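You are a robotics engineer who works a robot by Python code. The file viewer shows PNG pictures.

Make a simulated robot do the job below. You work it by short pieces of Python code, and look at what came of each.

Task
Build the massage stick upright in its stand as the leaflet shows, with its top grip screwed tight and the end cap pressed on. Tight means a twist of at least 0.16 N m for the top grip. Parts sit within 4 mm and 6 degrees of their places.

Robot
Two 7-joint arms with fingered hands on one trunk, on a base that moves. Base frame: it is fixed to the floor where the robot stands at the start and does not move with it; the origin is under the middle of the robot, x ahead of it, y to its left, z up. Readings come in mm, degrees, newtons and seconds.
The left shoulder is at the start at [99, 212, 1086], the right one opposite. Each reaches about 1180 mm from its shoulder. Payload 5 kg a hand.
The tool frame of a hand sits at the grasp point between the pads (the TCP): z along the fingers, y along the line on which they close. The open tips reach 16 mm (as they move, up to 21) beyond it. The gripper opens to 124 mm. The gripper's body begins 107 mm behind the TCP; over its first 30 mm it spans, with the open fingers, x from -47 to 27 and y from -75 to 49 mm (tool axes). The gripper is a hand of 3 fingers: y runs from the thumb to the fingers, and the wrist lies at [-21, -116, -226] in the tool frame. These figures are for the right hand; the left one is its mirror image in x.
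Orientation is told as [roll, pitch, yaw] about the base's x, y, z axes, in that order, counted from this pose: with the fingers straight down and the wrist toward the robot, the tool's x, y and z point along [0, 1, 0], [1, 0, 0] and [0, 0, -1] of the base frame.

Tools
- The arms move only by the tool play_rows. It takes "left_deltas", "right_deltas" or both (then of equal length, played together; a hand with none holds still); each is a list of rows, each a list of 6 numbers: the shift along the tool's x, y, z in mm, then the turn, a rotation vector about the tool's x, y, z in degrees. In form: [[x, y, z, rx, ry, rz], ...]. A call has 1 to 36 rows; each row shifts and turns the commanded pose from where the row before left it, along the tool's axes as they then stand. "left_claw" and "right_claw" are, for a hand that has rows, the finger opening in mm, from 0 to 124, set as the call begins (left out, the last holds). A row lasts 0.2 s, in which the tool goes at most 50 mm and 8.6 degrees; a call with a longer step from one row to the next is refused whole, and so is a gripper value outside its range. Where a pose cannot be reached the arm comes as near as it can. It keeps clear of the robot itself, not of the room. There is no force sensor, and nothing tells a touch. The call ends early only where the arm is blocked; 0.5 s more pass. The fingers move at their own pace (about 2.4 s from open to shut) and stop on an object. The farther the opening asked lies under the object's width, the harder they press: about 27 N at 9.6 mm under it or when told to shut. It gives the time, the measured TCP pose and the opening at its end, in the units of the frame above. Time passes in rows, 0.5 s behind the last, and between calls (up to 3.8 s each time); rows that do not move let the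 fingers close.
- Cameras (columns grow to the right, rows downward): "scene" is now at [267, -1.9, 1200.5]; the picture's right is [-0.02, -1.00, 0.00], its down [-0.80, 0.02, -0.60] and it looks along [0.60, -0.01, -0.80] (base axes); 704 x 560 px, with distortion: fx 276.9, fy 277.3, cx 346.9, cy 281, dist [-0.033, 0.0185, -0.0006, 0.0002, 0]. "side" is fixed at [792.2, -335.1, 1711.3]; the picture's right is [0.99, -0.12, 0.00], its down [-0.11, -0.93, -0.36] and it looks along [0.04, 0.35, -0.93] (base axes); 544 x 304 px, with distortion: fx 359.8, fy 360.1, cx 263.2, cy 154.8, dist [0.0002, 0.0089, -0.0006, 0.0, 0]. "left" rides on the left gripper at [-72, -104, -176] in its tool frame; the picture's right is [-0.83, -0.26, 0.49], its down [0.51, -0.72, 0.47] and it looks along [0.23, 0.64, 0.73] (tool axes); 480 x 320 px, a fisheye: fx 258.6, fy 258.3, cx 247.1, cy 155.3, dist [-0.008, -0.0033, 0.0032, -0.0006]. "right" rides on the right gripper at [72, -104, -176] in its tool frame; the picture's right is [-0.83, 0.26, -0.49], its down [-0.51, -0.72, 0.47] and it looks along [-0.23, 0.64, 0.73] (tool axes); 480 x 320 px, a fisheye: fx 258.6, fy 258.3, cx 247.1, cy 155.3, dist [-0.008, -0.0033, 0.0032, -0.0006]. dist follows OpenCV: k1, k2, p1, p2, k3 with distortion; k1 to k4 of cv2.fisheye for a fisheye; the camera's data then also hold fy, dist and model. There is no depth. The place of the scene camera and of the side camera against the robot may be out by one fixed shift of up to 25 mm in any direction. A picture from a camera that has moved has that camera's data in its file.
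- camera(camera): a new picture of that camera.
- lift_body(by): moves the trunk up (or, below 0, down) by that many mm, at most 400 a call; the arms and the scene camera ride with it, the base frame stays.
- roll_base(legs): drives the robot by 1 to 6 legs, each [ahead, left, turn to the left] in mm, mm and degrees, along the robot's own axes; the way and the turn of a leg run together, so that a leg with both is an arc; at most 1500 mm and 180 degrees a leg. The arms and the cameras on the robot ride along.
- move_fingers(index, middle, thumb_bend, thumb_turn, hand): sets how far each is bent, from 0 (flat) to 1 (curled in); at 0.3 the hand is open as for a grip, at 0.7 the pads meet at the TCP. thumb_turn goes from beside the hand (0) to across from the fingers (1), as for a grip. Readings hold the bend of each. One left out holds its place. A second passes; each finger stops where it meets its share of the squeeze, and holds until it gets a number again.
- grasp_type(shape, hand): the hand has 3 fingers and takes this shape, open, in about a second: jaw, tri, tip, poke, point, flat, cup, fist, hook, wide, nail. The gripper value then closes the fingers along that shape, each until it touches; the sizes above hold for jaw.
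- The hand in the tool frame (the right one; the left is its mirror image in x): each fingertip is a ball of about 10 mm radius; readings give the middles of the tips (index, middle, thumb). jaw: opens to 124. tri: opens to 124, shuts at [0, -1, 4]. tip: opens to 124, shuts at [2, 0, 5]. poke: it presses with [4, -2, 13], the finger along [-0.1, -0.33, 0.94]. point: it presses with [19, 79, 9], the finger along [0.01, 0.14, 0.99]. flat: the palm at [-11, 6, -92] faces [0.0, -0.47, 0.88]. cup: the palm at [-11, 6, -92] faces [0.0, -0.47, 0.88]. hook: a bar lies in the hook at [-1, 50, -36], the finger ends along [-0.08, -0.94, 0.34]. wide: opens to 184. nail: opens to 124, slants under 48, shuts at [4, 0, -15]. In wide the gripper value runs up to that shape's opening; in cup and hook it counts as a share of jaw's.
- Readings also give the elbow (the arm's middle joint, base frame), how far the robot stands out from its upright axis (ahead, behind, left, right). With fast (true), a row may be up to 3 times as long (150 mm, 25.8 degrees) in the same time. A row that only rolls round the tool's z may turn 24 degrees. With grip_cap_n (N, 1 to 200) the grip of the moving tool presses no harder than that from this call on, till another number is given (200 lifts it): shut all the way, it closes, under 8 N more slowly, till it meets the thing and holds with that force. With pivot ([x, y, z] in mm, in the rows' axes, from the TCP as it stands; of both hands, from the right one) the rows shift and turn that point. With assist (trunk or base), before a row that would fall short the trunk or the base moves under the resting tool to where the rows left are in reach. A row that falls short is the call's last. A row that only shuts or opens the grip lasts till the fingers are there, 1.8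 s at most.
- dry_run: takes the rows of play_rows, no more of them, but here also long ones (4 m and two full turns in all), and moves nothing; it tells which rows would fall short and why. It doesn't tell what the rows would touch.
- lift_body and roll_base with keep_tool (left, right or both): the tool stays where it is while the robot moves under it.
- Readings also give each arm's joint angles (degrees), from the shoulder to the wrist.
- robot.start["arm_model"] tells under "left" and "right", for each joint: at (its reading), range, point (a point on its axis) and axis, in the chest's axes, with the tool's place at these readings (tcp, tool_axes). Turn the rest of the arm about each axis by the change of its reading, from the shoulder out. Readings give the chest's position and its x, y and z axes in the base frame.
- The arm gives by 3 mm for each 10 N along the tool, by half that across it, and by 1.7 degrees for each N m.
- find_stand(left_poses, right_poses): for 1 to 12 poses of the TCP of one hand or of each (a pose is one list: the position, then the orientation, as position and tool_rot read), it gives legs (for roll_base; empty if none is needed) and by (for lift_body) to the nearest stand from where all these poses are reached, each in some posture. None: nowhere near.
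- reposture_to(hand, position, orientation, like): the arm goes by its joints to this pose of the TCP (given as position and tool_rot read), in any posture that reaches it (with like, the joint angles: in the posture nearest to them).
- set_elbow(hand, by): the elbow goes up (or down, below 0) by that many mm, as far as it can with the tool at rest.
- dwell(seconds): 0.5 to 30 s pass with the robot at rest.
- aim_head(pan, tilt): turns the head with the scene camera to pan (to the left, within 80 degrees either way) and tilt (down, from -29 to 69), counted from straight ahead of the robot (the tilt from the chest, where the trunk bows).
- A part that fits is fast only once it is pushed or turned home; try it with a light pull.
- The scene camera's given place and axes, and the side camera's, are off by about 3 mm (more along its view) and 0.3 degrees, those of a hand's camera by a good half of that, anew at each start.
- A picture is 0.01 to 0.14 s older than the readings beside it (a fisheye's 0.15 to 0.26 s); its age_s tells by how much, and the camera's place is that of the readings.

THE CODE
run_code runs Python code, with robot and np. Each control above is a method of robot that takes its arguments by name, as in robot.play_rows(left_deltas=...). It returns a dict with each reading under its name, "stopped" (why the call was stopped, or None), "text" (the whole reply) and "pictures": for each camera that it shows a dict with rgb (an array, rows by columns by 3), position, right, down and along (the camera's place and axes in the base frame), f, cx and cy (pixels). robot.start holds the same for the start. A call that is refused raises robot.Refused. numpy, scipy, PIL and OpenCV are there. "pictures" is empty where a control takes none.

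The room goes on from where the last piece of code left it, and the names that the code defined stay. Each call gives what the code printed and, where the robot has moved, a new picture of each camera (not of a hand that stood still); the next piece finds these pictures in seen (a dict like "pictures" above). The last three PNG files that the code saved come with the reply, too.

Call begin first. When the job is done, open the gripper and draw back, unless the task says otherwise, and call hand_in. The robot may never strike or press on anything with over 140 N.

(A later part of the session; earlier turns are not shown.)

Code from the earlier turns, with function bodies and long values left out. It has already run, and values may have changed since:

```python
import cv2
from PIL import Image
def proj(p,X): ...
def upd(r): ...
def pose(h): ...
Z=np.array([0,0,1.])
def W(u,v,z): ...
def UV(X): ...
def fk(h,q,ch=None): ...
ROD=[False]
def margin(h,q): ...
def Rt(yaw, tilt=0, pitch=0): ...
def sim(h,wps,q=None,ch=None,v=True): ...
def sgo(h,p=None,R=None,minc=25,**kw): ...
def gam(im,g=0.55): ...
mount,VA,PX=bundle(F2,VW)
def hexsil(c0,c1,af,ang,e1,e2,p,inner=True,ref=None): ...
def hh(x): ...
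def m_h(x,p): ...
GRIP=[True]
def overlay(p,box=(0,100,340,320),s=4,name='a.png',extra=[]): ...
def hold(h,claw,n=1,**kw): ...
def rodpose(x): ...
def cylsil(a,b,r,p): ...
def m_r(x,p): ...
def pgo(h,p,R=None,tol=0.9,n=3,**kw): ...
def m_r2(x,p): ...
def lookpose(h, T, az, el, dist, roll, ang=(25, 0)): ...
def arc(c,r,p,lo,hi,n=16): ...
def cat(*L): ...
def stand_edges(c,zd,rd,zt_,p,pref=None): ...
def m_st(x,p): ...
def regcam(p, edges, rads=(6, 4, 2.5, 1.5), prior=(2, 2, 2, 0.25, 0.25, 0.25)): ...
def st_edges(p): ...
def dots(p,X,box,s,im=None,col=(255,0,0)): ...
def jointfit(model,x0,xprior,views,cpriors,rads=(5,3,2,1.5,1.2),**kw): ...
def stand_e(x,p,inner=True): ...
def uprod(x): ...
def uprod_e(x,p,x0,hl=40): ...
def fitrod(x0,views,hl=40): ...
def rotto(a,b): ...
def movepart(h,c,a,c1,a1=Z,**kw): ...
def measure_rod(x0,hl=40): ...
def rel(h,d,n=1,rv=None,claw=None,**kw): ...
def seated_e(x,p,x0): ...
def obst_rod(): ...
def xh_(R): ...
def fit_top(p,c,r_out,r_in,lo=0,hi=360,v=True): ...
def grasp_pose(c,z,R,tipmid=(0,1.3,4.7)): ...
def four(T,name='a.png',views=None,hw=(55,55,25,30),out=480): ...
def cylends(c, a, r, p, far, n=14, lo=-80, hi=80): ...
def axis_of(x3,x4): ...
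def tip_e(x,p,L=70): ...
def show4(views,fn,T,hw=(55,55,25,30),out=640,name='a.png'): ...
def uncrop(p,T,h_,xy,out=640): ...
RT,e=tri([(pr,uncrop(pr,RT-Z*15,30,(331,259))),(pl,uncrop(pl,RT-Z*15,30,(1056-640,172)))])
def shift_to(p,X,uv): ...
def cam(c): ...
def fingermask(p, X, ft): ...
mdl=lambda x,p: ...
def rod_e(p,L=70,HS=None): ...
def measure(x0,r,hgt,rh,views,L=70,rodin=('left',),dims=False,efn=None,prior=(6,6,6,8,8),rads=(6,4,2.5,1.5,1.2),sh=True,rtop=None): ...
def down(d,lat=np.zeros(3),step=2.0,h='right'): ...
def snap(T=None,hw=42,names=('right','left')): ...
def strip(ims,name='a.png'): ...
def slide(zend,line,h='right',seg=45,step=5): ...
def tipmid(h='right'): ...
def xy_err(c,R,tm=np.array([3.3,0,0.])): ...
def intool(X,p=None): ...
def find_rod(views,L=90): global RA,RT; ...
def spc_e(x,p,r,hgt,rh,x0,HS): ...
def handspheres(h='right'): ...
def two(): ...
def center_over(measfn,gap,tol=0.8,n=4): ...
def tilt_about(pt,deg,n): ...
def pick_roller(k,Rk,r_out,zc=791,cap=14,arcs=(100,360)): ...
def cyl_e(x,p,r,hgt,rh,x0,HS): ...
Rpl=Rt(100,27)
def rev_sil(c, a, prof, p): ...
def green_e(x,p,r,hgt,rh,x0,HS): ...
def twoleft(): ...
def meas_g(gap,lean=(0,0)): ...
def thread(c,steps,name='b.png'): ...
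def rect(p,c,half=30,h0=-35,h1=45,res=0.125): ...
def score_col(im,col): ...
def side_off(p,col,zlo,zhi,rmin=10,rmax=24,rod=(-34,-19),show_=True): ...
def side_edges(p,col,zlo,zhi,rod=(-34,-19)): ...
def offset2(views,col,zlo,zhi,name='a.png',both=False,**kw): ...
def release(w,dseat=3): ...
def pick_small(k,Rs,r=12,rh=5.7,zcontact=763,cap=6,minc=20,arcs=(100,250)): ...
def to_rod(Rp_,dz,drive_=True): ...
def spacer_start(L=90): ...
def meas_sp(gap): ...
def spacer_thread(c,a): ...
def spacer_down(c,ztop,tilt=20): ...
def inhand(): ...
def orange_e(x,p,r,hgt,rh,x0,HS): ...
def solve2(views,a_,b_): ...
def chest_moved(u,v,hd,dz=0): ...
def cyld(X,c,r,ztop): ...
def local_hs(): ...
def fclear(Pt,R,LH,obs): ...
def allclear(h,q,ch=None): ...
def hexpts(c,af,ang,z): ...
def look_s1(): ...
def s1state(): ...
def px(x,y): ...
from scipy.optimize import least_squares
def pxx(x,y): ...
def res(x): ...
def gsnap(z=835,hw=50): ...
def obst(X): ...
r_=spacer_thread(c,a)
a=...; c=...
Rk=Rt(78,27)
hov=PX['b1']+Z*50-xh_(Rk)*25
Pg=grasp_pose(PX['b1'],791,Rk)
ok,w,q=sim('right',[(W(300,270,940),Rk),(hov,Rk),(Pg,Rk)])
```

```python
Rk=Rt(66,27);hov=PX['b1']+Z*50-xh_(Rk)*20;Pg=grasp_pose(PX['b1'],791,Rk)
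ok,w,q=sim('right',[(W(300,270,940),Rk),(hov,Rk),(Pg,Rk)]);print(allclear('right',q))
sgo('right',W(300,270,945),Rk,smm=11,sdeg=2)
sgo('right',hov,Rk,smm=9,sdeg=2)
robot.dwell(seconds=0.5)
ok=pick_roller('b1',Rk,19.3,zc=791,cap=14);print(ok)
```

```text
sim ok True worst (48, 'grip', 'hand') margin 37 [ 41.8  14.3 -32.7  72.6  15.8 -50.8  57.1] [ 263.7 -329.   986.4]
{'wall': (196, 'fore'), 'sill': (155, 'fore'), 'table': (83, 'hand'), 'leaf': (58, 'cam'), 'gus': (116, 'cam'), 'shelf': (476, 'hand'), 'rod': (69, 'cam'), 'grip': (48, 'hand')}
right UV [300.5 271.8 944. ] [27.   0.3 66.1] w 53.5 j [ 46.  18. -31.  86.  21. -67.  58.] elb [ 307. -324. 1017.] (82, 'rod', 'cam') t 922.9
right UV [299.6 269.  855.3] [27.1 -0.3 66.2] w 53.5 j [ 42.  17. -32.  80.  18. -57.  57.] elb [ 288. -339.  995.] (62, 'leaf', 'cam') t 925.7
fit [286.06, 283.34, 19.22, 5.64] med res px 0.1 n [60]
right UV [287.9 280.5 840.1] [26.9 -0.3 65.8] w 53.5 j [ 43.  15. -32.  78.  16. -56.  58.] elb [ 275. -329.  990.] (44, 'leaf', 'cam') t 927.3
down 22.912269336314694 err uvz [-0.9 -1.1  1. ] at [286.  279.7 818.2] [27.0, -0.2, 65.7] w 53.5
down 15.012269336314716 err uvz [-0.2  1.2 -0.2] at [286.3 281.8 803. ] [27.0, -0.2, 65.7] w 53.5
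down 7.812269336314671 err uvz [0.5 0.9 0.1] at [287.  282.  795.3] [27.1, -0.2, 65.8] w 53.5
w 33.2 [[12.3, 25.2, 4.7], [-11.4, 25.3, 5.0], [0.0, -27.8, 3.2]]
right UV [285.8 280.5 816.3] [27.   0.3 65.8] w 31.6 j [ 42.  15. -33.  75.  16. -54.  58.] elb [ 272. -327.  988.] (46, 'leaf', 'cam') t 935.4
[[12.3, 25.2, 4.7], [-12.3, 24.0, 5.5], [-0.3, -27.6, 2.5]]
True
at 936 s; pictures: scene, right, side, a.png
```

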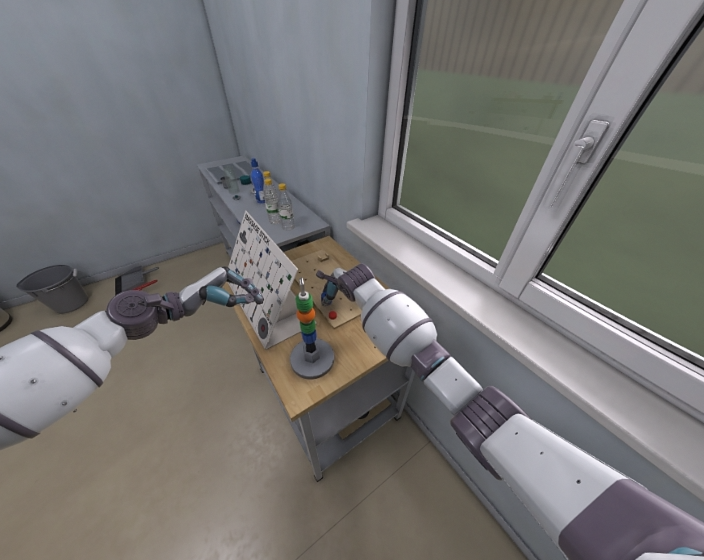

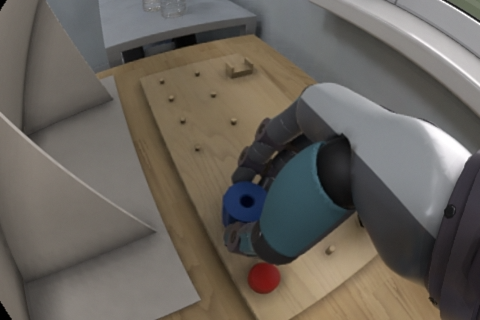

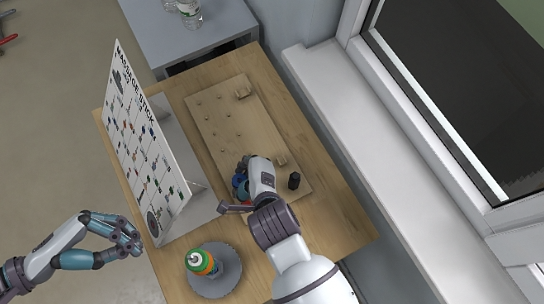

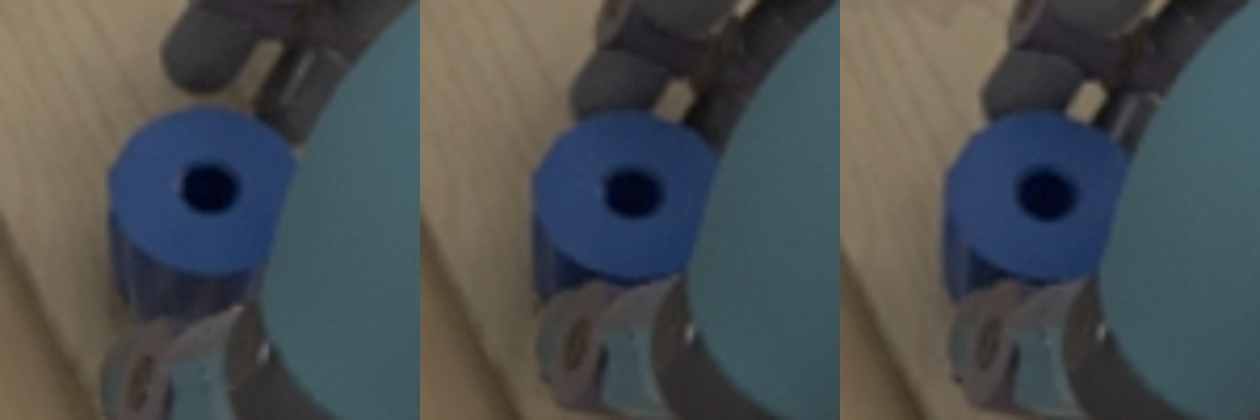

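```python
sgo('right',W(300,280,900),None,smm=9,minc=15)
sgo('right',W(305,260,1030),Rt(80,27),smm=12,sdeg=2,minc=15)
sgo('right',W(250,180,RT[2]+40),Rpl,smm=13,sdeg=2)
ROD[0]=0
sgo('right',RT+Z*40-xh_(Rpl)*45,Rpl,smm=10,sdeg=2)
vs=two();find_rod(vs,45);print(UV(RT))
vs=vs+[cam('scene'),cam('side')]
P_,R_=pose('right');x0=np.r_[UV(P_+R_@np.array([0,-1,4.7]))-[0,0,21],0,0]
xc,c,a=measure(x0,19.5,33.5,5.9,vs,L=45);print(xc,intool(c))
```

```text
right UV [301.3 279.3 897.1] [27.   0.3 65.8] w 31.6 j [ 45.  17. -31.  82.  19. -62.  57.] elb [ 292. -323. 1005.] (71, 'leaf', 'cam') t 938.3
right UV [ 303.3  260.2 1031.9] [26.7 -0.1 79.8] w 31.6 j [ 52.  23. -30.  89.  37. -71.  44.] elb [ 349. -312. 1061.] (127, 'sill', 'upper') t 941.2
right UV [ 249.9  178.6 1133.9] [ 27.1   0.  100.3] w 30.4 j [ 55.  28. -27. 100.  57. -82.  32.] elb [ 385. -330. 1086.] (100, 'wall', 'upper') t 943.8
right UV [ 176.8  115.7 1139.2] [ 27.1  -0.2 100.1] w 30.8 j [ 50.  29. -28. 115.  53. -85.  42.] elb [ 379. -360. 1062.] (103, 'sill', 'upper') t 946.2
fit [130.45, 123.87, -0.51, -0.1] med res px 0.1 n [28, 28]
[ 130.5  123.9 1096.1]
x [173.44, 118.28, 1112.55, 5.58, -1.02] cams [[-0.4, -0.1, -0.1, 0.0, -0.0, 0.0], [1.2, -0.7, 1.2, 0.0, 0.0, -0.0], [0.2, 5.2, 0.0, -0.0, 0.0, -0.0], [-0.0, 2.2, -0.4, -0.0, 0.0, -0.0]]
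bottom - tip (u,v,z) [42.99, -5.59, 16.49] lean [ 5.6 -1. ]
[ 173.4  118.3 1112.6    5.6   -1. ] [-8.8  1.8 25.5]
at 947 s; pictures: scene, right, side, a.png
```

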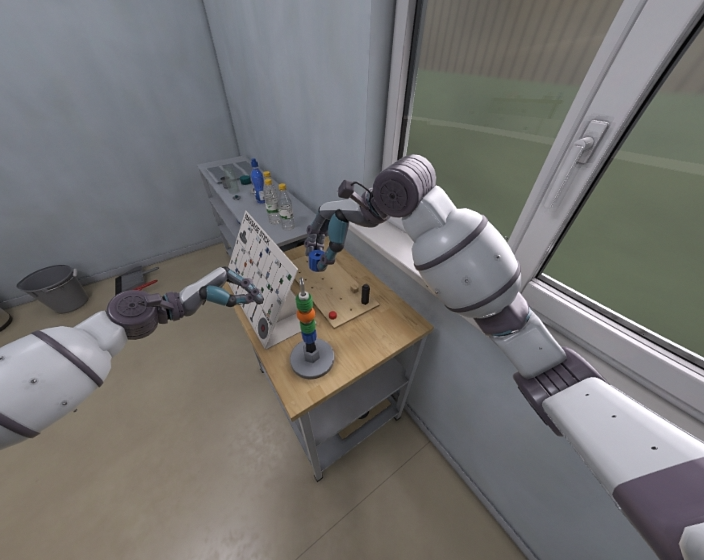

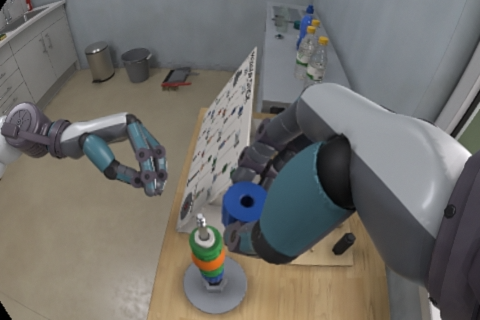

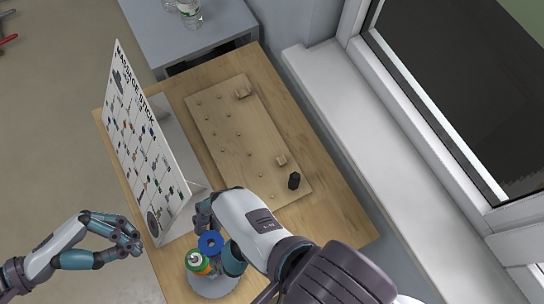

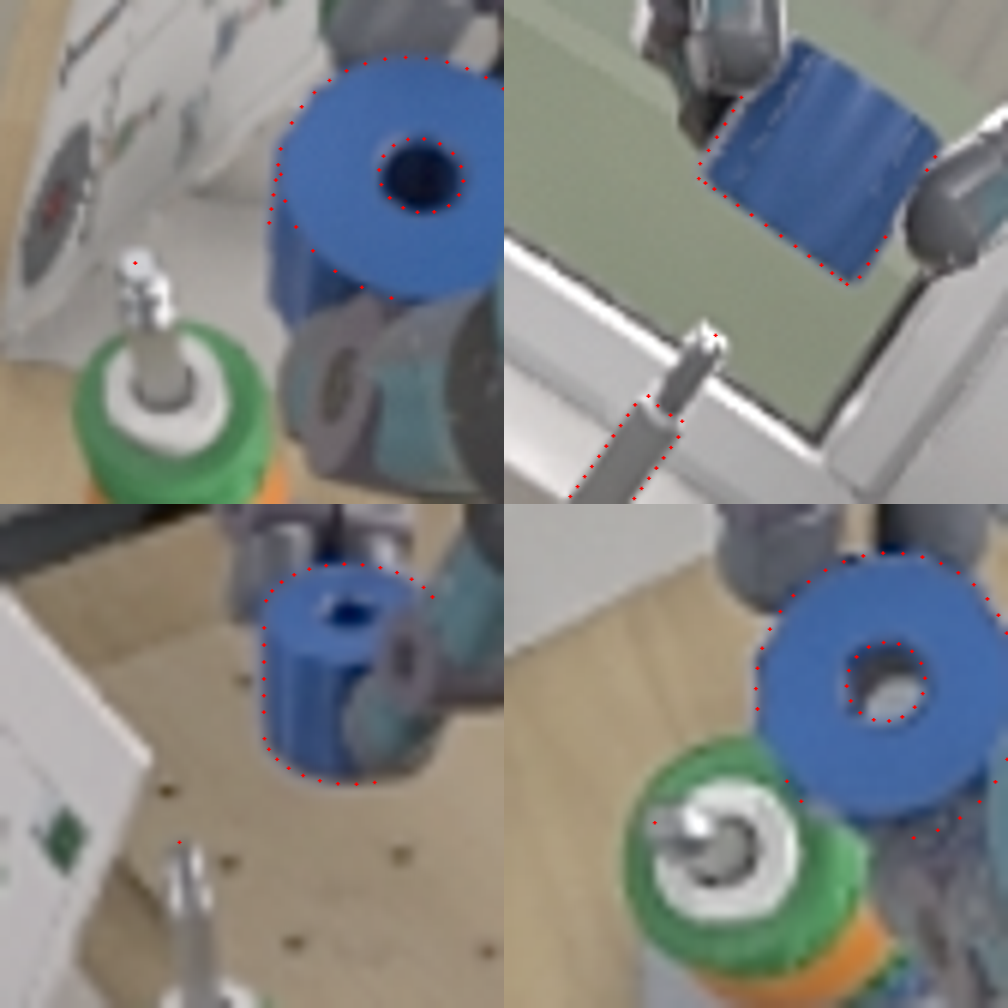

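```python
a1=(0.2*a+0.8*Z);a1/=np.linalg.norm(a1)
movepart('right',c,a,RT+Z*6,a1,smm=6,sdeg=1)
vs=twoleft();d=offset2(vs[1:],'blue',7,14)
```

```text
right UV [ 132.2  122.1 1125.7] [ 22.5  -0.2 100. ] w 30.8 j [ 52.  26. -34. 117.  46. -88.  46.] elb [ 363. -333. 1057.] (115, 'sill', 'upper') t 948.6
A 0.78 B(left edge) -1.14 B(sym) -0.92 r 19.1 -> offset u,v -2.66 -0.33
at 953 s; pictures: scene, right, left, side, a.png
```

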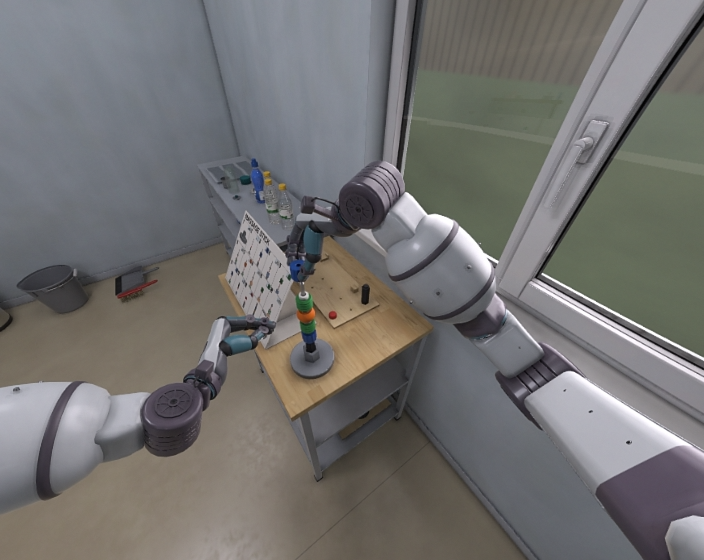

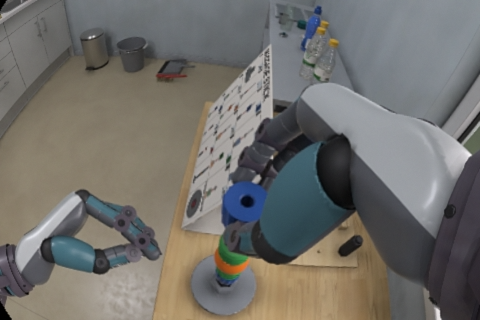

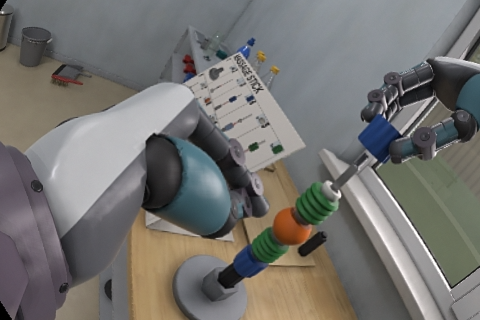

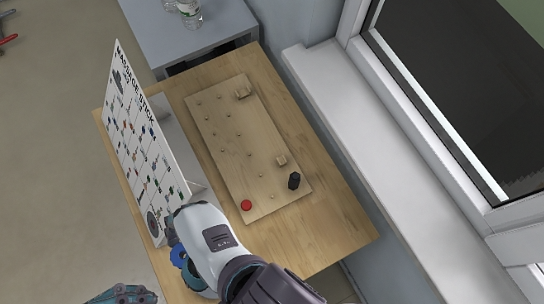

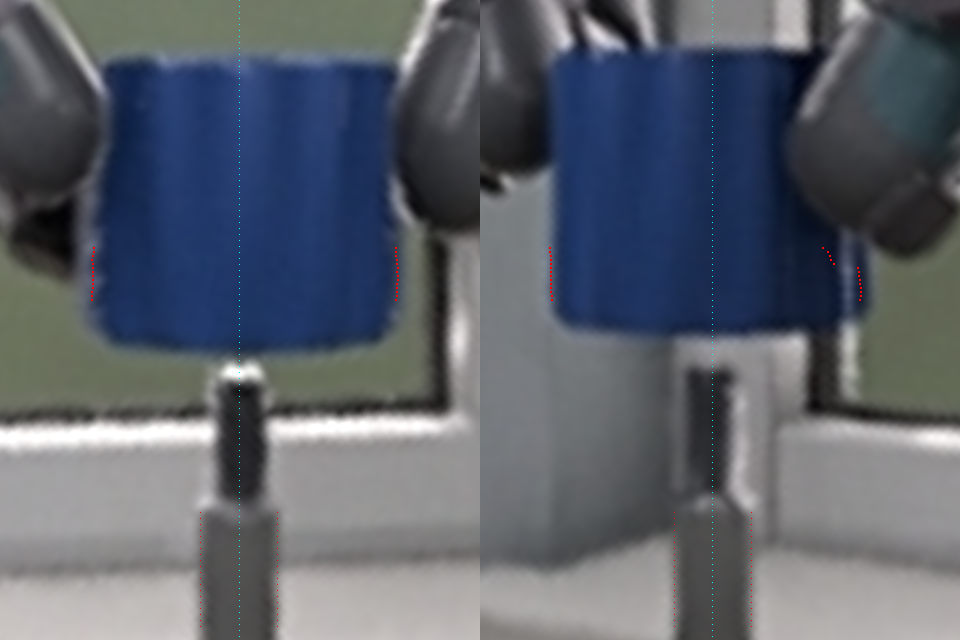

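```python
d=solve2(vs[1:],0.45,-0.3)
line=thread(RT+d,(11,12,14))
if line is not None:
    ims=slide(1069.5,line);strip(ims[-3:])
```

```text
d uv -1.0109586821107905 -0.28236409674385615
down 11 err uvz [ 1.6 -0.4  0.9] at [ 133.6  122.1 1117.3] [22.5, -0.2, 100.1] w 30.1
down 12 err uvz [-0.9 -0.4 -1.5] at [ 131.9  121.9 1103.8] [22.5, -0.2, 100.0] w 30.1
down 14 err uvz [0.3 1.3 1.6] at [ 132.3  123.5 1091.4] [22.5, -0.1, 100.0] w 30.1
down 21.90000000000009 err uvz [ 1.6 -1.4  0. ] at [ 133.6  121.4 1069.5] [22.6, -0.2, 100.0] w 30.1
at 961 s; pictures: scene, right, side, b.png, a.png
```

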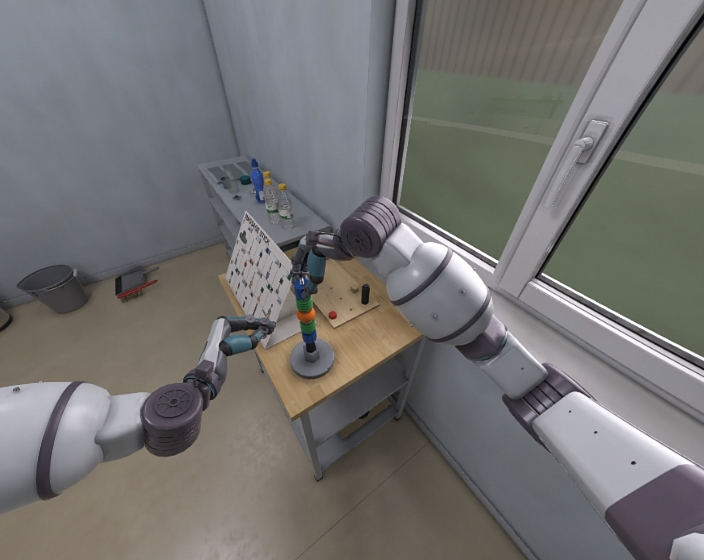

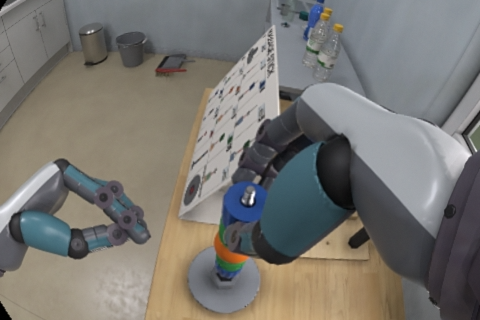

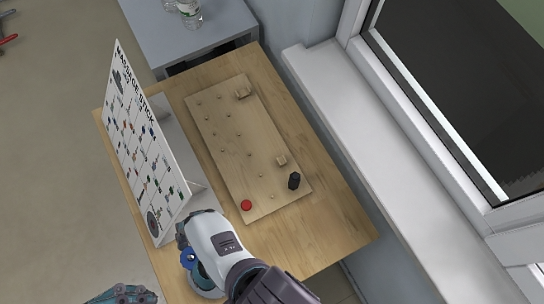

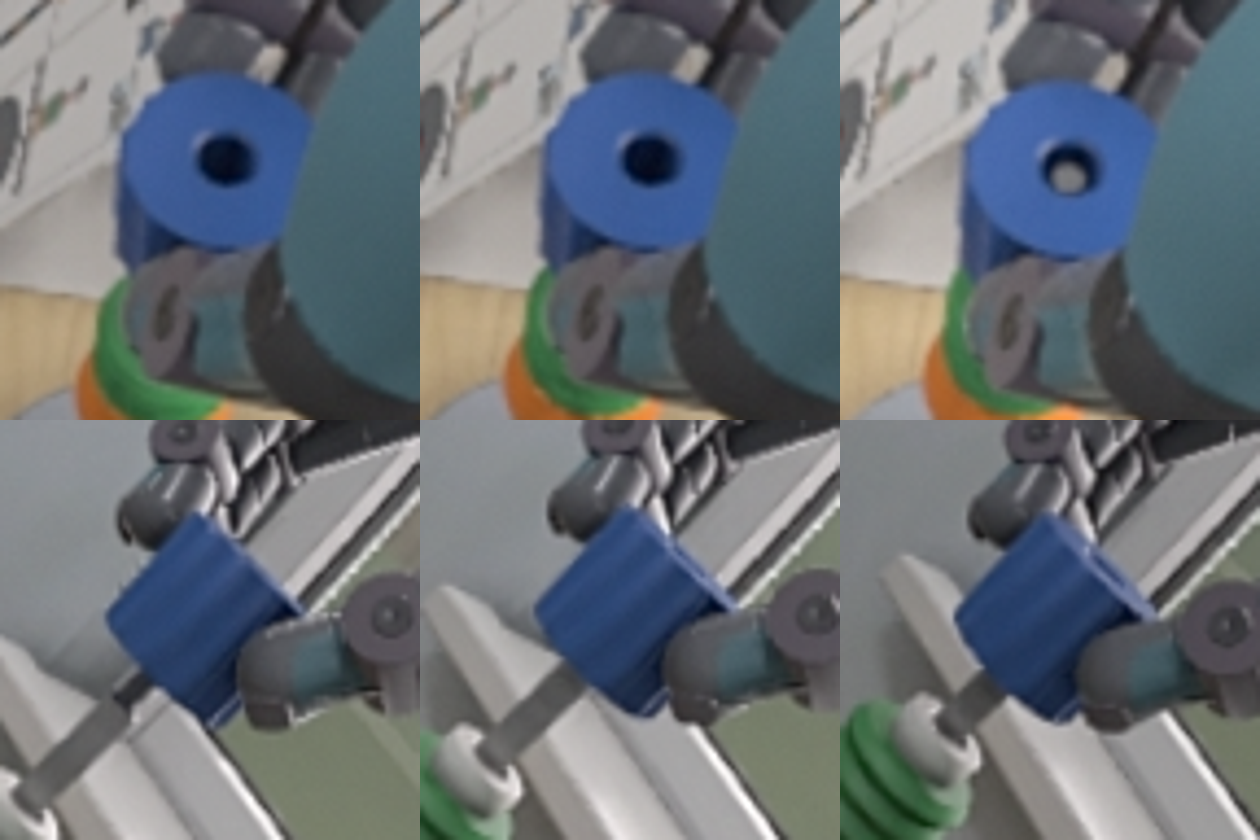

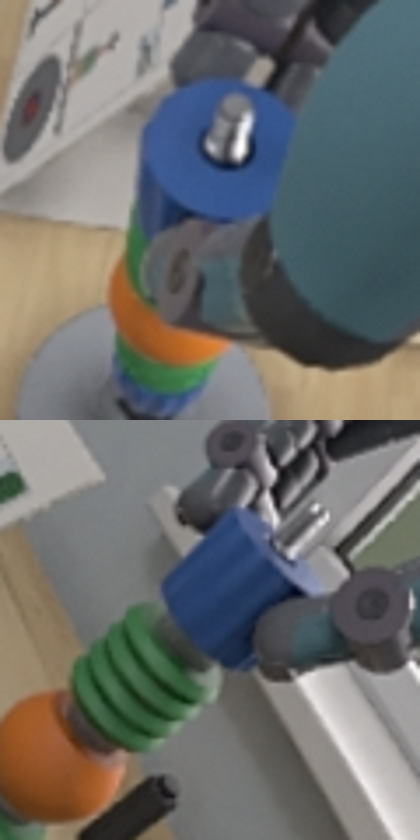

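```python
release(62,2.5)
robot.dwell(seconds=0.5);p=cam('left')
im,ss,hh_,s_=rect(p,RT,half=45,h0=-330,h1=20,res=0.33)
im=im.copy()
for z in range(780,1110,10):
    i=int(np.argmin(abs(hh_-(z-RT[2]))));im[i,:8 if z%50 else 25]=(255,0,0)
    if z%50==0: cv2.putText(im,str(z),(2,i-3),0,0.45,(255,255,0),1)
im2,ss,hh_,s_=rect(p,RT,half=30,h0=-65,h1=15,res=0.08)
H=im.shape[0];im2=np.vstack([im2,np.zeros((H-im2.shape[0],im2.shape[1],3),np.uint8)])
Image.fromarray(np.hstack([im,im2])).save('a.png')
```

```text
down 2.5 err uvz [-2.1  1.3  1.6] at [ 131.6  122.8 1068.6] [22.6, -0.3, 100.0] w 30.8
w 60.2 [[12.3, 40.0, 5.8], [-11.4, 40.5, 4.5], [-0.4, -42.6, 3.7]]
right UV [ 200.   110.3 1092.8] [ 22.6  -0.2 100.1] w 60.4 j [ 47.  32. -30. 114.  51. -82.  39.] elb [ 389. -386. 1058.] (93, 'sill', 'upper') t 966.0
right UV [ 264.9  180.2 1091.9] [20.2 -0.2 88. ] w 60.4 j [ 53.  29. -32. 104.  42. -82.  44.] elb [ 388. -345. 1076.] (100, 'wall', 'upper') t 968.4
at 969 s; pictures: scene, right, side, c.png, a.png
```

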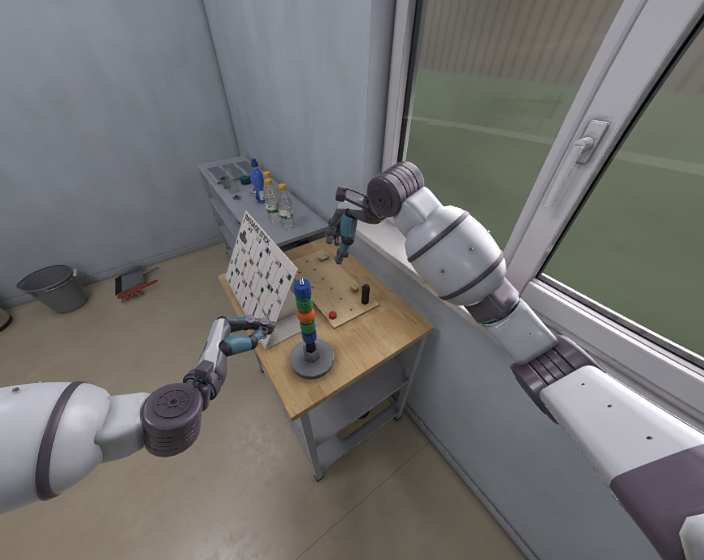

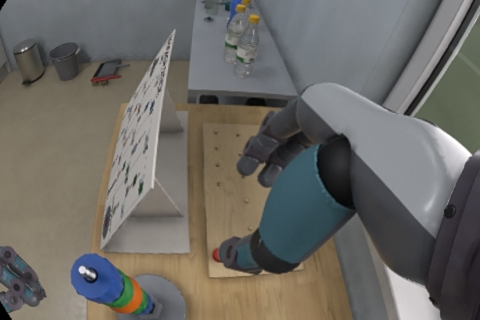

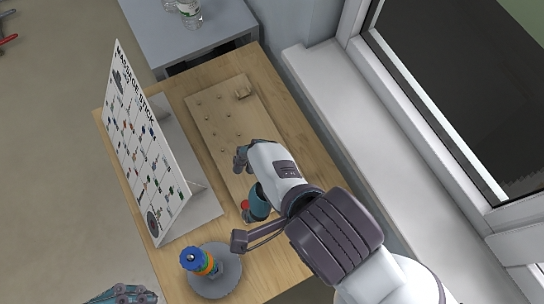

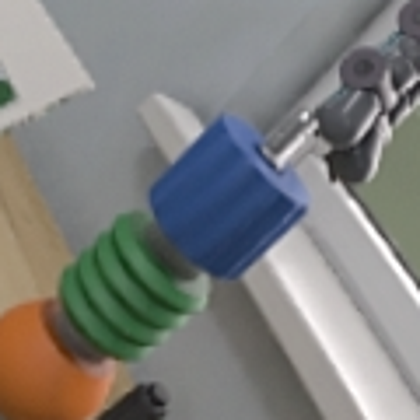

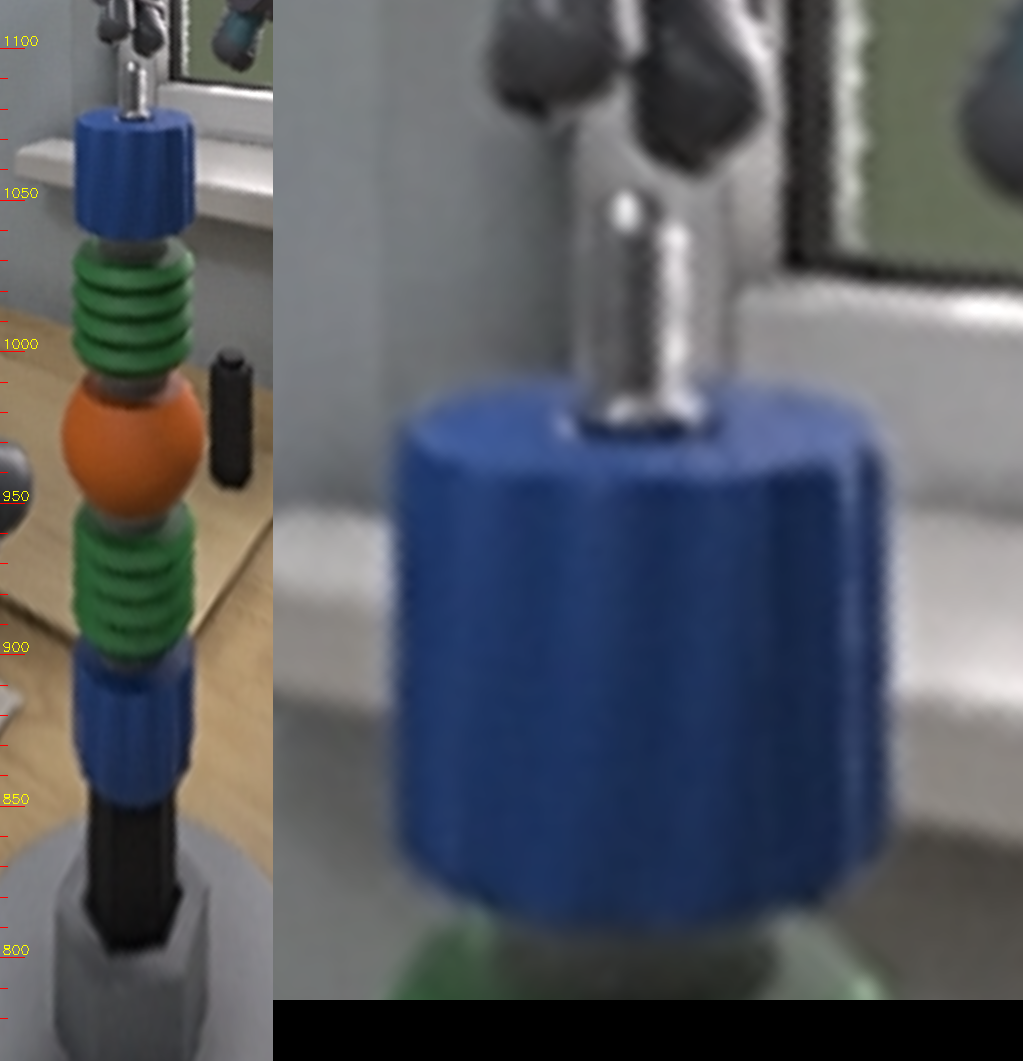

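```python
import os,glob
print([f for f in glob.glob('*.png')])
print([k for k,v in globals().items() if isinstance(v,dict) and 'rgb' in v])
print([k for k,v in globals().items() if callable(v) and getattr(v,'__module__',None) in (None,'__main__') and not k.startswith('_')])
```

```text
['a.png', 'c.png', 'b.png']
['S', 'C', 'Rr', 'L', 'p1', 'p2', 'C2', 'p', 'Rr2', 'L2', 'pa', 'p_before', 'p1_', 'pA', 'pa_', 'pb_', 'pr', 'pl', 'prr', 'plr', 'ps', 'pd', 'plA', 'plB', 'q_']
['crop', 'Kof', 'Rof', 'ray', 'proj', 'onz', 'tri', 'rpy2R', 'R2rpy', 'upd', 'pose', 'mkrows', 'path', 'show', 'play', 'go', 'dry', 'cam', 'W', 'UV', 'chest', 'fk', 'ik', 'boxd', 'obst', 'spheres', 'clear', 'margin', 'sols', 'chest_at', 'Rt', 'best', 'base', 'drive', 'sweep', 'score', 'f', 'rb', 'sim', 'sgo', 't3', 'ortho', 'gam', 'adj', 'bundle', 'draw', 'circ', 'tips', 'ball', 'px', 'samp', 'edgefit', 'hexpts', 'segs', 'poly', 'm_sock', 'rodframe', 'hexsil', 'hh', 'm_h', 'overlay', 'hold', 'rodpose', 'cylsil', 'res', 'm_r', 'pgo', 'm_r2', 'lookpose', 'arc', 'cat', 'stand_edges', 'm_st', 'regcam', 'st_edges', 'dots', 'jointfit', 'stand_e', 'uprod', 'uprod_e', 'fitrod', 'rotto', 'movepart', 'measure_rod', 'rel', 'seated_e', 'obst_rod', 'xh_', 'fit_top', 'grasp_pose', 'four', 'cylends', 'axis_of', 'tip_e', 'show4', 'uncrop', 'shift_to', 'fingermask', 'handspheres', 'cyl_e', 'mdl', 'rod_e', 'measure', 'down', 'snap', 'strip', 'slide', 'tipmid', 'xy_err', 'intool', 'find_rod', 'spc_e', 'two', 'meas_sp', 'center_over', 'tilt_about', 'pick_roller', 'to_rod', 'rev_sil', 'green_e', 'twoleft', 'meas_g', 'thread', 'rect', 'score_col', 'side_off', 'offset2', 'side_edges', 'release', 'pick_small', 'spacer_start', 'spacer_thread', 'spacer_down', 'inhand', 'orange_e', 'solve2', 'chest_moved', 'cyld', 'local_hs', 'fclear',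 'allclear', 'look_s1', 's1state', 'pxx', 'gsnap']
at 969 s; pictures: none, as the robot has not moved
```

```python
ROD[0]=0
def yawrange(h,tilt,zt,ch=None,y0=100,pitch=0,tmid=(0,0.7,4.7),q0=None,lo=-40,hi=220,step=10):
    out={}
    R0=Rt(y0,tilt,pitch);ok,w,qs=sim(h,[(grasp_pose(RT,zt,R0,tmid),R0)],q=q0,ch=ch,v=False)
    for sg in (1,-1):
        q=qs.copy();y=y0
        while lo<=y<=hi:
            R=Rt(y,tilt,pitch);P=grasp_pose(RT,zt,R,tmid)
            ok,w,q=sim(h,[(P,R)],q=q,ch=ch,v=False)
            if not ok or margin(h,q)<4: break
            out[y]=(round(margin(h,q)),w,q.round().tolist(),UV(fk(h,q,ch)[2][3]).round().tolist());y+=sg*step
    return dict(sorted(out.items()))
for tilt in (0,15,27,45):
    o=yawrange('right',tilt,1135);print('tilt',tilt,min(o),max(o))
    for y in o:
        if y%20==0: print('   ',y,o[y])
```

```text
tilt 0 90 220
    100 (13, (117, 'wall', 'upper'), [62.0, 23.0, -46.0, 117.0, 35.0, -102.0, 44.0], [368.0, -271.0, 1115.0])
    120 (22, (100, 'wall', 'upper'), [62.0, 26.0, -44.0, 115.0, 47.0, -93.0, 26.0], [385.0, -288.0, 1121.0])
    140 (28, (91, 'wall', 'upper'), [63.0, 27.0, -43.0, 111.0, 61.0, -87.0, 5.0], [394.0, -292.0, 1130.0])
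    160 (28, (90, 'wall', 'upper'), [65.0, 27.0, -43.0, 105.0, 74.0, -87.0, -16.0], [394.0, -282.0, 1139.0])
    180 (23, (97, 'wall', 'upper'), [67.0, 25.0, -43.0, 98.0, 85.0, -92.0, -36.0], [386.0, -261.0, 1151.0])
    200 (15, (110, 'wall', 'upper'), [70.0, 22.0, -45.0, 90.0, 92.0, -100.0, -54.0], [371.0, -233.0, 1166.0])
    220 (6, (127, 'wall', 'upper'), [73.0, 18.0, -48.0, 83.0, 97.0, -109.0, -71.0], [353.0, -205.0, 1184.0])
tilt 15 70 190
    80 (12, (129, 'wall', 'upper'), [56.0, 22.0, -40.0, 120.0, 29.0, -103.0, 64.0], [350.0, -292.0, 1076.0])
    100 (22, (115, 'wall', 'upper'), [56.0, 25.0, -38.0, 117.0, 43.0, -93.0, 46.0], [370.0, -308.0, 1084.0])
    120 (27, (105, 'wall', 'upper'), [58.0, 26.0, -37.0, 111.0, 58.0, -88.0, 26.0], [380.0, -308.0, 1097.0])
    140 (27, (104, 'wall', 'upper'), [61.0, 25.0, -37.0, 104.0, 72.0, -88.0, 5.0], [380.0, -291.0, 1111.0])
    160 (21, (111, 'wall', 'upper'), [64.0, 23.0, -38.0, 95.0, 83.0, -94.0, -15.0], [371.0, -262.0, 1128.0])
    180 (13, (126, 'wall', 'upper'), [68.0, 19.0, -41.0, 86.0, 90.0, -102.0, -33.0], [354.0, -228.0, 1149.0])
tilt 27 60 180
    60 (9, (135, 'sill', 'upper'), [50.0, 19.0, -38.0, 125.0, 16.0, -106.0, 82.0], [318.0, -308.0, 1036.0])
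    80 (21, (117, 'sill', 'upper'), [50.0, 24.0, -34.0, 122.0, 33.0, -94.0, 66.0], [347.0, -332.0, 1045.0])
    100 (28, (112, 'sill', 'upper'), [51.0, 26.0, -32.0, 116.0, 50.0, -86.0, 46.0], [365.0, -337.0, 1059.0])
    120 (30, (113, 'wall', 'upper'), [54.0, 26.0, -31.0, 108.0, 66.0, -85.0, 25.0], [372.0, -322.0, 1077.0])
    140 (25, (115, 'wall', 'upper'), [59.0, 24.0, -33.0, 98.0, 80.0, -90.0, 5.0], [368.0, -289.0, 1098.0])
    160 (17, (127, 'wall', 'upper'), [64.0, 20.0, -35.0, 87.0, 89.0, -98.0, -13.0], [353.0, -248.0, 1123.0])
    180 (7, (147, 'wall', 'upper'), [69.0, 15.0, -39.0, 77.0, 94.0, -108.0, -30.0], [332.0, -206.0, 1151.0])
tilt 45 30 170
    40 (14, (199, 'sill', 'upper'), [37.0, 12.0, -35.0, 130.0, -9.0, -101.0, 94.0], [229.0, -347.0, 961.0])
    60 (15, (153, 'sill', 'upper'), [37.0, 18.0, -28.0, 129.0, 14.0, -88.0, 82.0], [278.0, -378.0, 973.0])
    80 (20, (119, 'sill', 'upper'), [39.0, 23.0, -24.0, 124.0, 38.0, -79.0, 66.0], [321.0, -390.0, 995.0])
    100 (30, (110, 'sill', 'upper'), [43.0, 25.0, -23.0, 114.0, 60.0, -76.0, 45.0], [345.0, -376.0, 1020.0])
    120 (34, (112, 'sill', 'upper'), [49.0, 24.0, -25.0, 102.0, 78.0, -81.0, 24.0], [354.0, -339.0, 1047.0])
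    140 (24, (129, 'wall', 'fore'), [56.0, 21.0, -28.0, 89.0, 90.0, -91.0, 6.0], [347.0, -286.0, 1078.0])
    160 (11, (138, 'wall', 'fore'), [63.0, 16.0, -32.0, 76.0, 97.0, -104.0, -9.0], [328.0, -230.0, 1115.0])
at 969 s; pictures: none, as the robot has not moved
```

```python
ROD[0]=1100
hold('right',46,1)
Rg=Rt(109,0);G=PX['grip'];Pg=grasp_pose(G,822,Rg,(0,0.7,4.7))
GRIP[0]=0
ok,w,q=sim('right',[(Pg+Z*100,Rg),(Pg,Rg)]);print(allclear('right',q))
GRIP[0]=1
sgo('right',W(380,215,990),Rt(100,0),smm=11,sdeg=2)
sgo('right',Pg+Z*90-xh_(Rg)*15,Rg,smm=9,sdeg=2)
robot.dwell(seconds=0.6);p=cam('right');cc=proj(p,G-Z*35).astype(int);print(cc)
Image.fromarray(np.array(Image.fromarray(gam(p['rgb'],.6)).crop((cc[0]-40,cc[1]-40,cc[0]+40,cc[1]+40)).resize((960,960),Image.BICUBIC))).save('a.png')
```

```text
w 45.6 [[11.6, 31.8, 5.4], [-13.5, 31.7, 5.7], [-0.5, -33.3, 3.7]]
sim ok True worst (61, 'wall', 'fore') margin 35 [ 52.2  27.7 -41.7  69.4  45.9 -54.6  -1.7] [ 372.9 -340.1 1065.3]
{'wall': (66, 'fore'), 'sill': (61, 'hand'), 'table': (132, 'hand'), 'leaf': (183, 'cam'), 'gus': (243, 'hand'), 'shelf': (504, 'hand'), 'rod': (159, 'cam')}
right UV [380.2 212.4 990.8] [ -0.1   0.4 100.1] w 46.4 j [ 58.  30. -40.  86.  40. -73.  18.] elb [ 398. -332. 1103.] (83, 'wall', 'fore') t 973.6
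right UV [427.2 217.7 914.4] [ -0.3  -0.2 108.5] w 46.4 j [ 56.  30. -40.  75.  48. -62.   0.] elb [ 398. -339. 1095.] (51, 'wall', 'fore') t 976.1
[193 224]
at 977 s; pictures: scene, right, side, a.png
```

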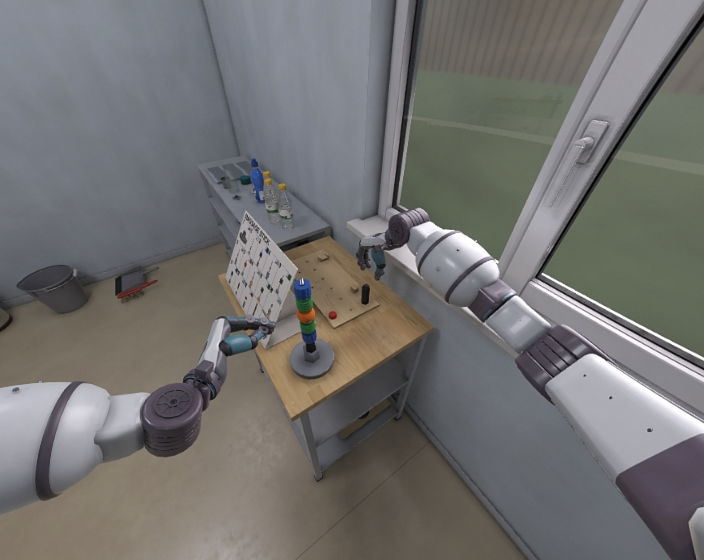

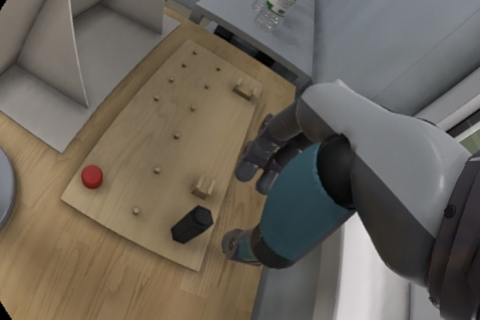

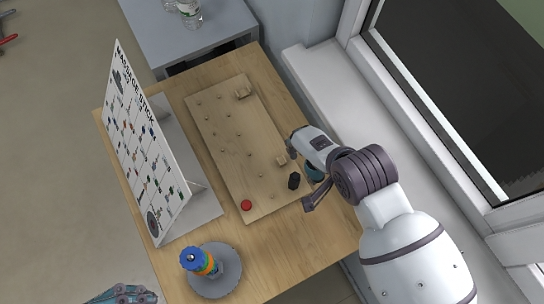

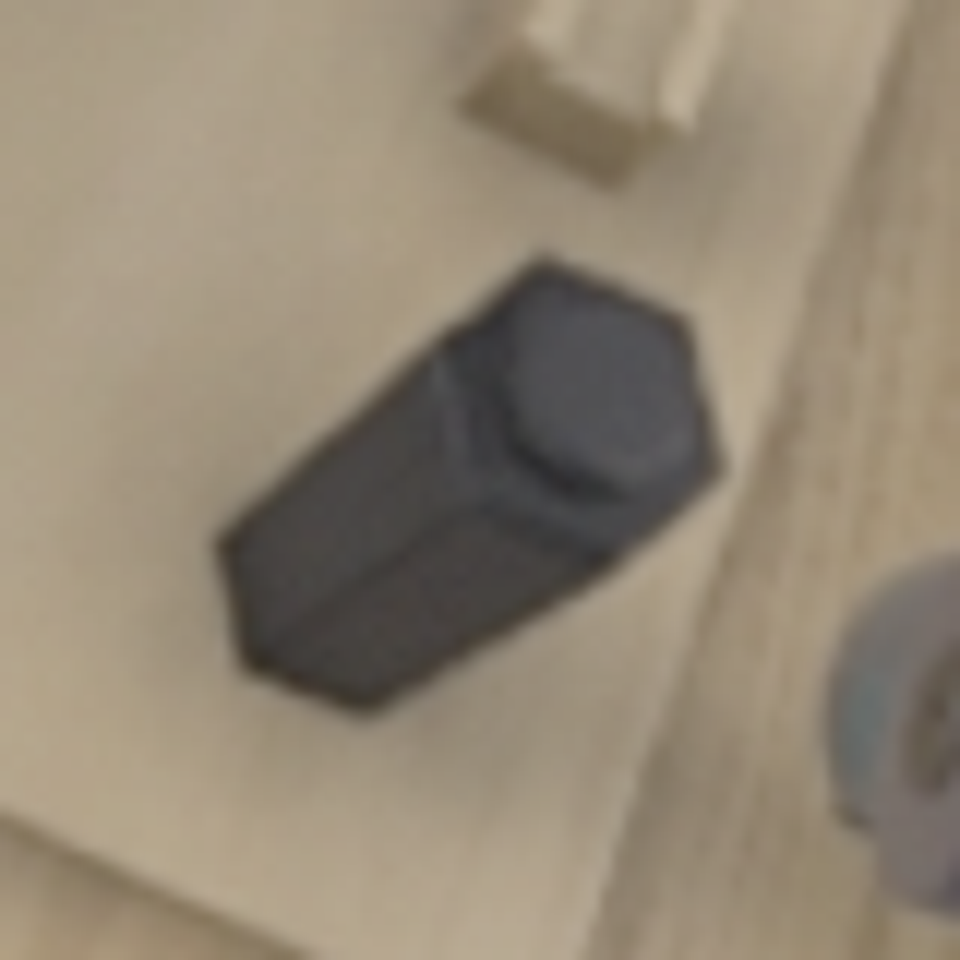

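```python
def pxx(x,y): return np.array([cc[0]-40+x/12-0.5,cc[1]-40+y/12-0.5])
top={2:(540,252),1:(692,318),0:(728,468),-1:(605,562)};bot={3:(214,545),4:(245,672),5:(372,720)}
s=least_squares(res,[410,217,0,25,847,855]) if False else None
def res2(x):
    r=[]
    for D_,z in((top,x[4]),(bot,769.5)):
        H=hexpts(x[:2],x[3],x[2],z)
        for i,uv in D_.items(): r+=list(proj(p,H[i%6])-pxx(*uv))
    return np.array(r)
s=least_squares(res2,[410,217,0,25,847]);print(s.x,np.abs(s.fun).max());GX=s.x
G=W(GX[0],GX[1],855);PX['grip']=G
Rg=Rt(GX[2]+90+21.3,0);Pg=grasp_pose(G,822,Rg,(0,0.7,4.7));GRIP[0]=0
sgo('right',Pg+Z*58,Rg,smm=6,minc=15)
ims=[gsnap()]
for zt_ in (25,0):
    p0=pose('right')[0];e=down(p0[2]-Pg[2]-zt_,np.r_[(Pg-p0)[:2],0]*0.8,step=3.5);ims.append(gsnap())
strip(ims)
```

```text
[408.3 216.9   2.8  25.1 846. ] 0.8544230736107181
right UV [407.5 215.6 887.4] [  0.6   0.  114.3] w 46.4 j [ 55.  30. -42.  73.  52. -60.  -6.] elb [ 393. -340. 1089.] (56, 'wall', 'fore') t 978.2
down 35.69999999999993 err uvz [-1.1 -1.3  0.3] at [407.  214.8 852. ] [0.6, 0.1, 114.2] w 46.4
down 25.299999999999955 err uvz [ 0.7 -1.8  0.1] at [408.8 214.1 826.8] [0.6, 0.0, 114.2] w 46.4
at 984 s; pictures: scene, right, side, a.png
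```

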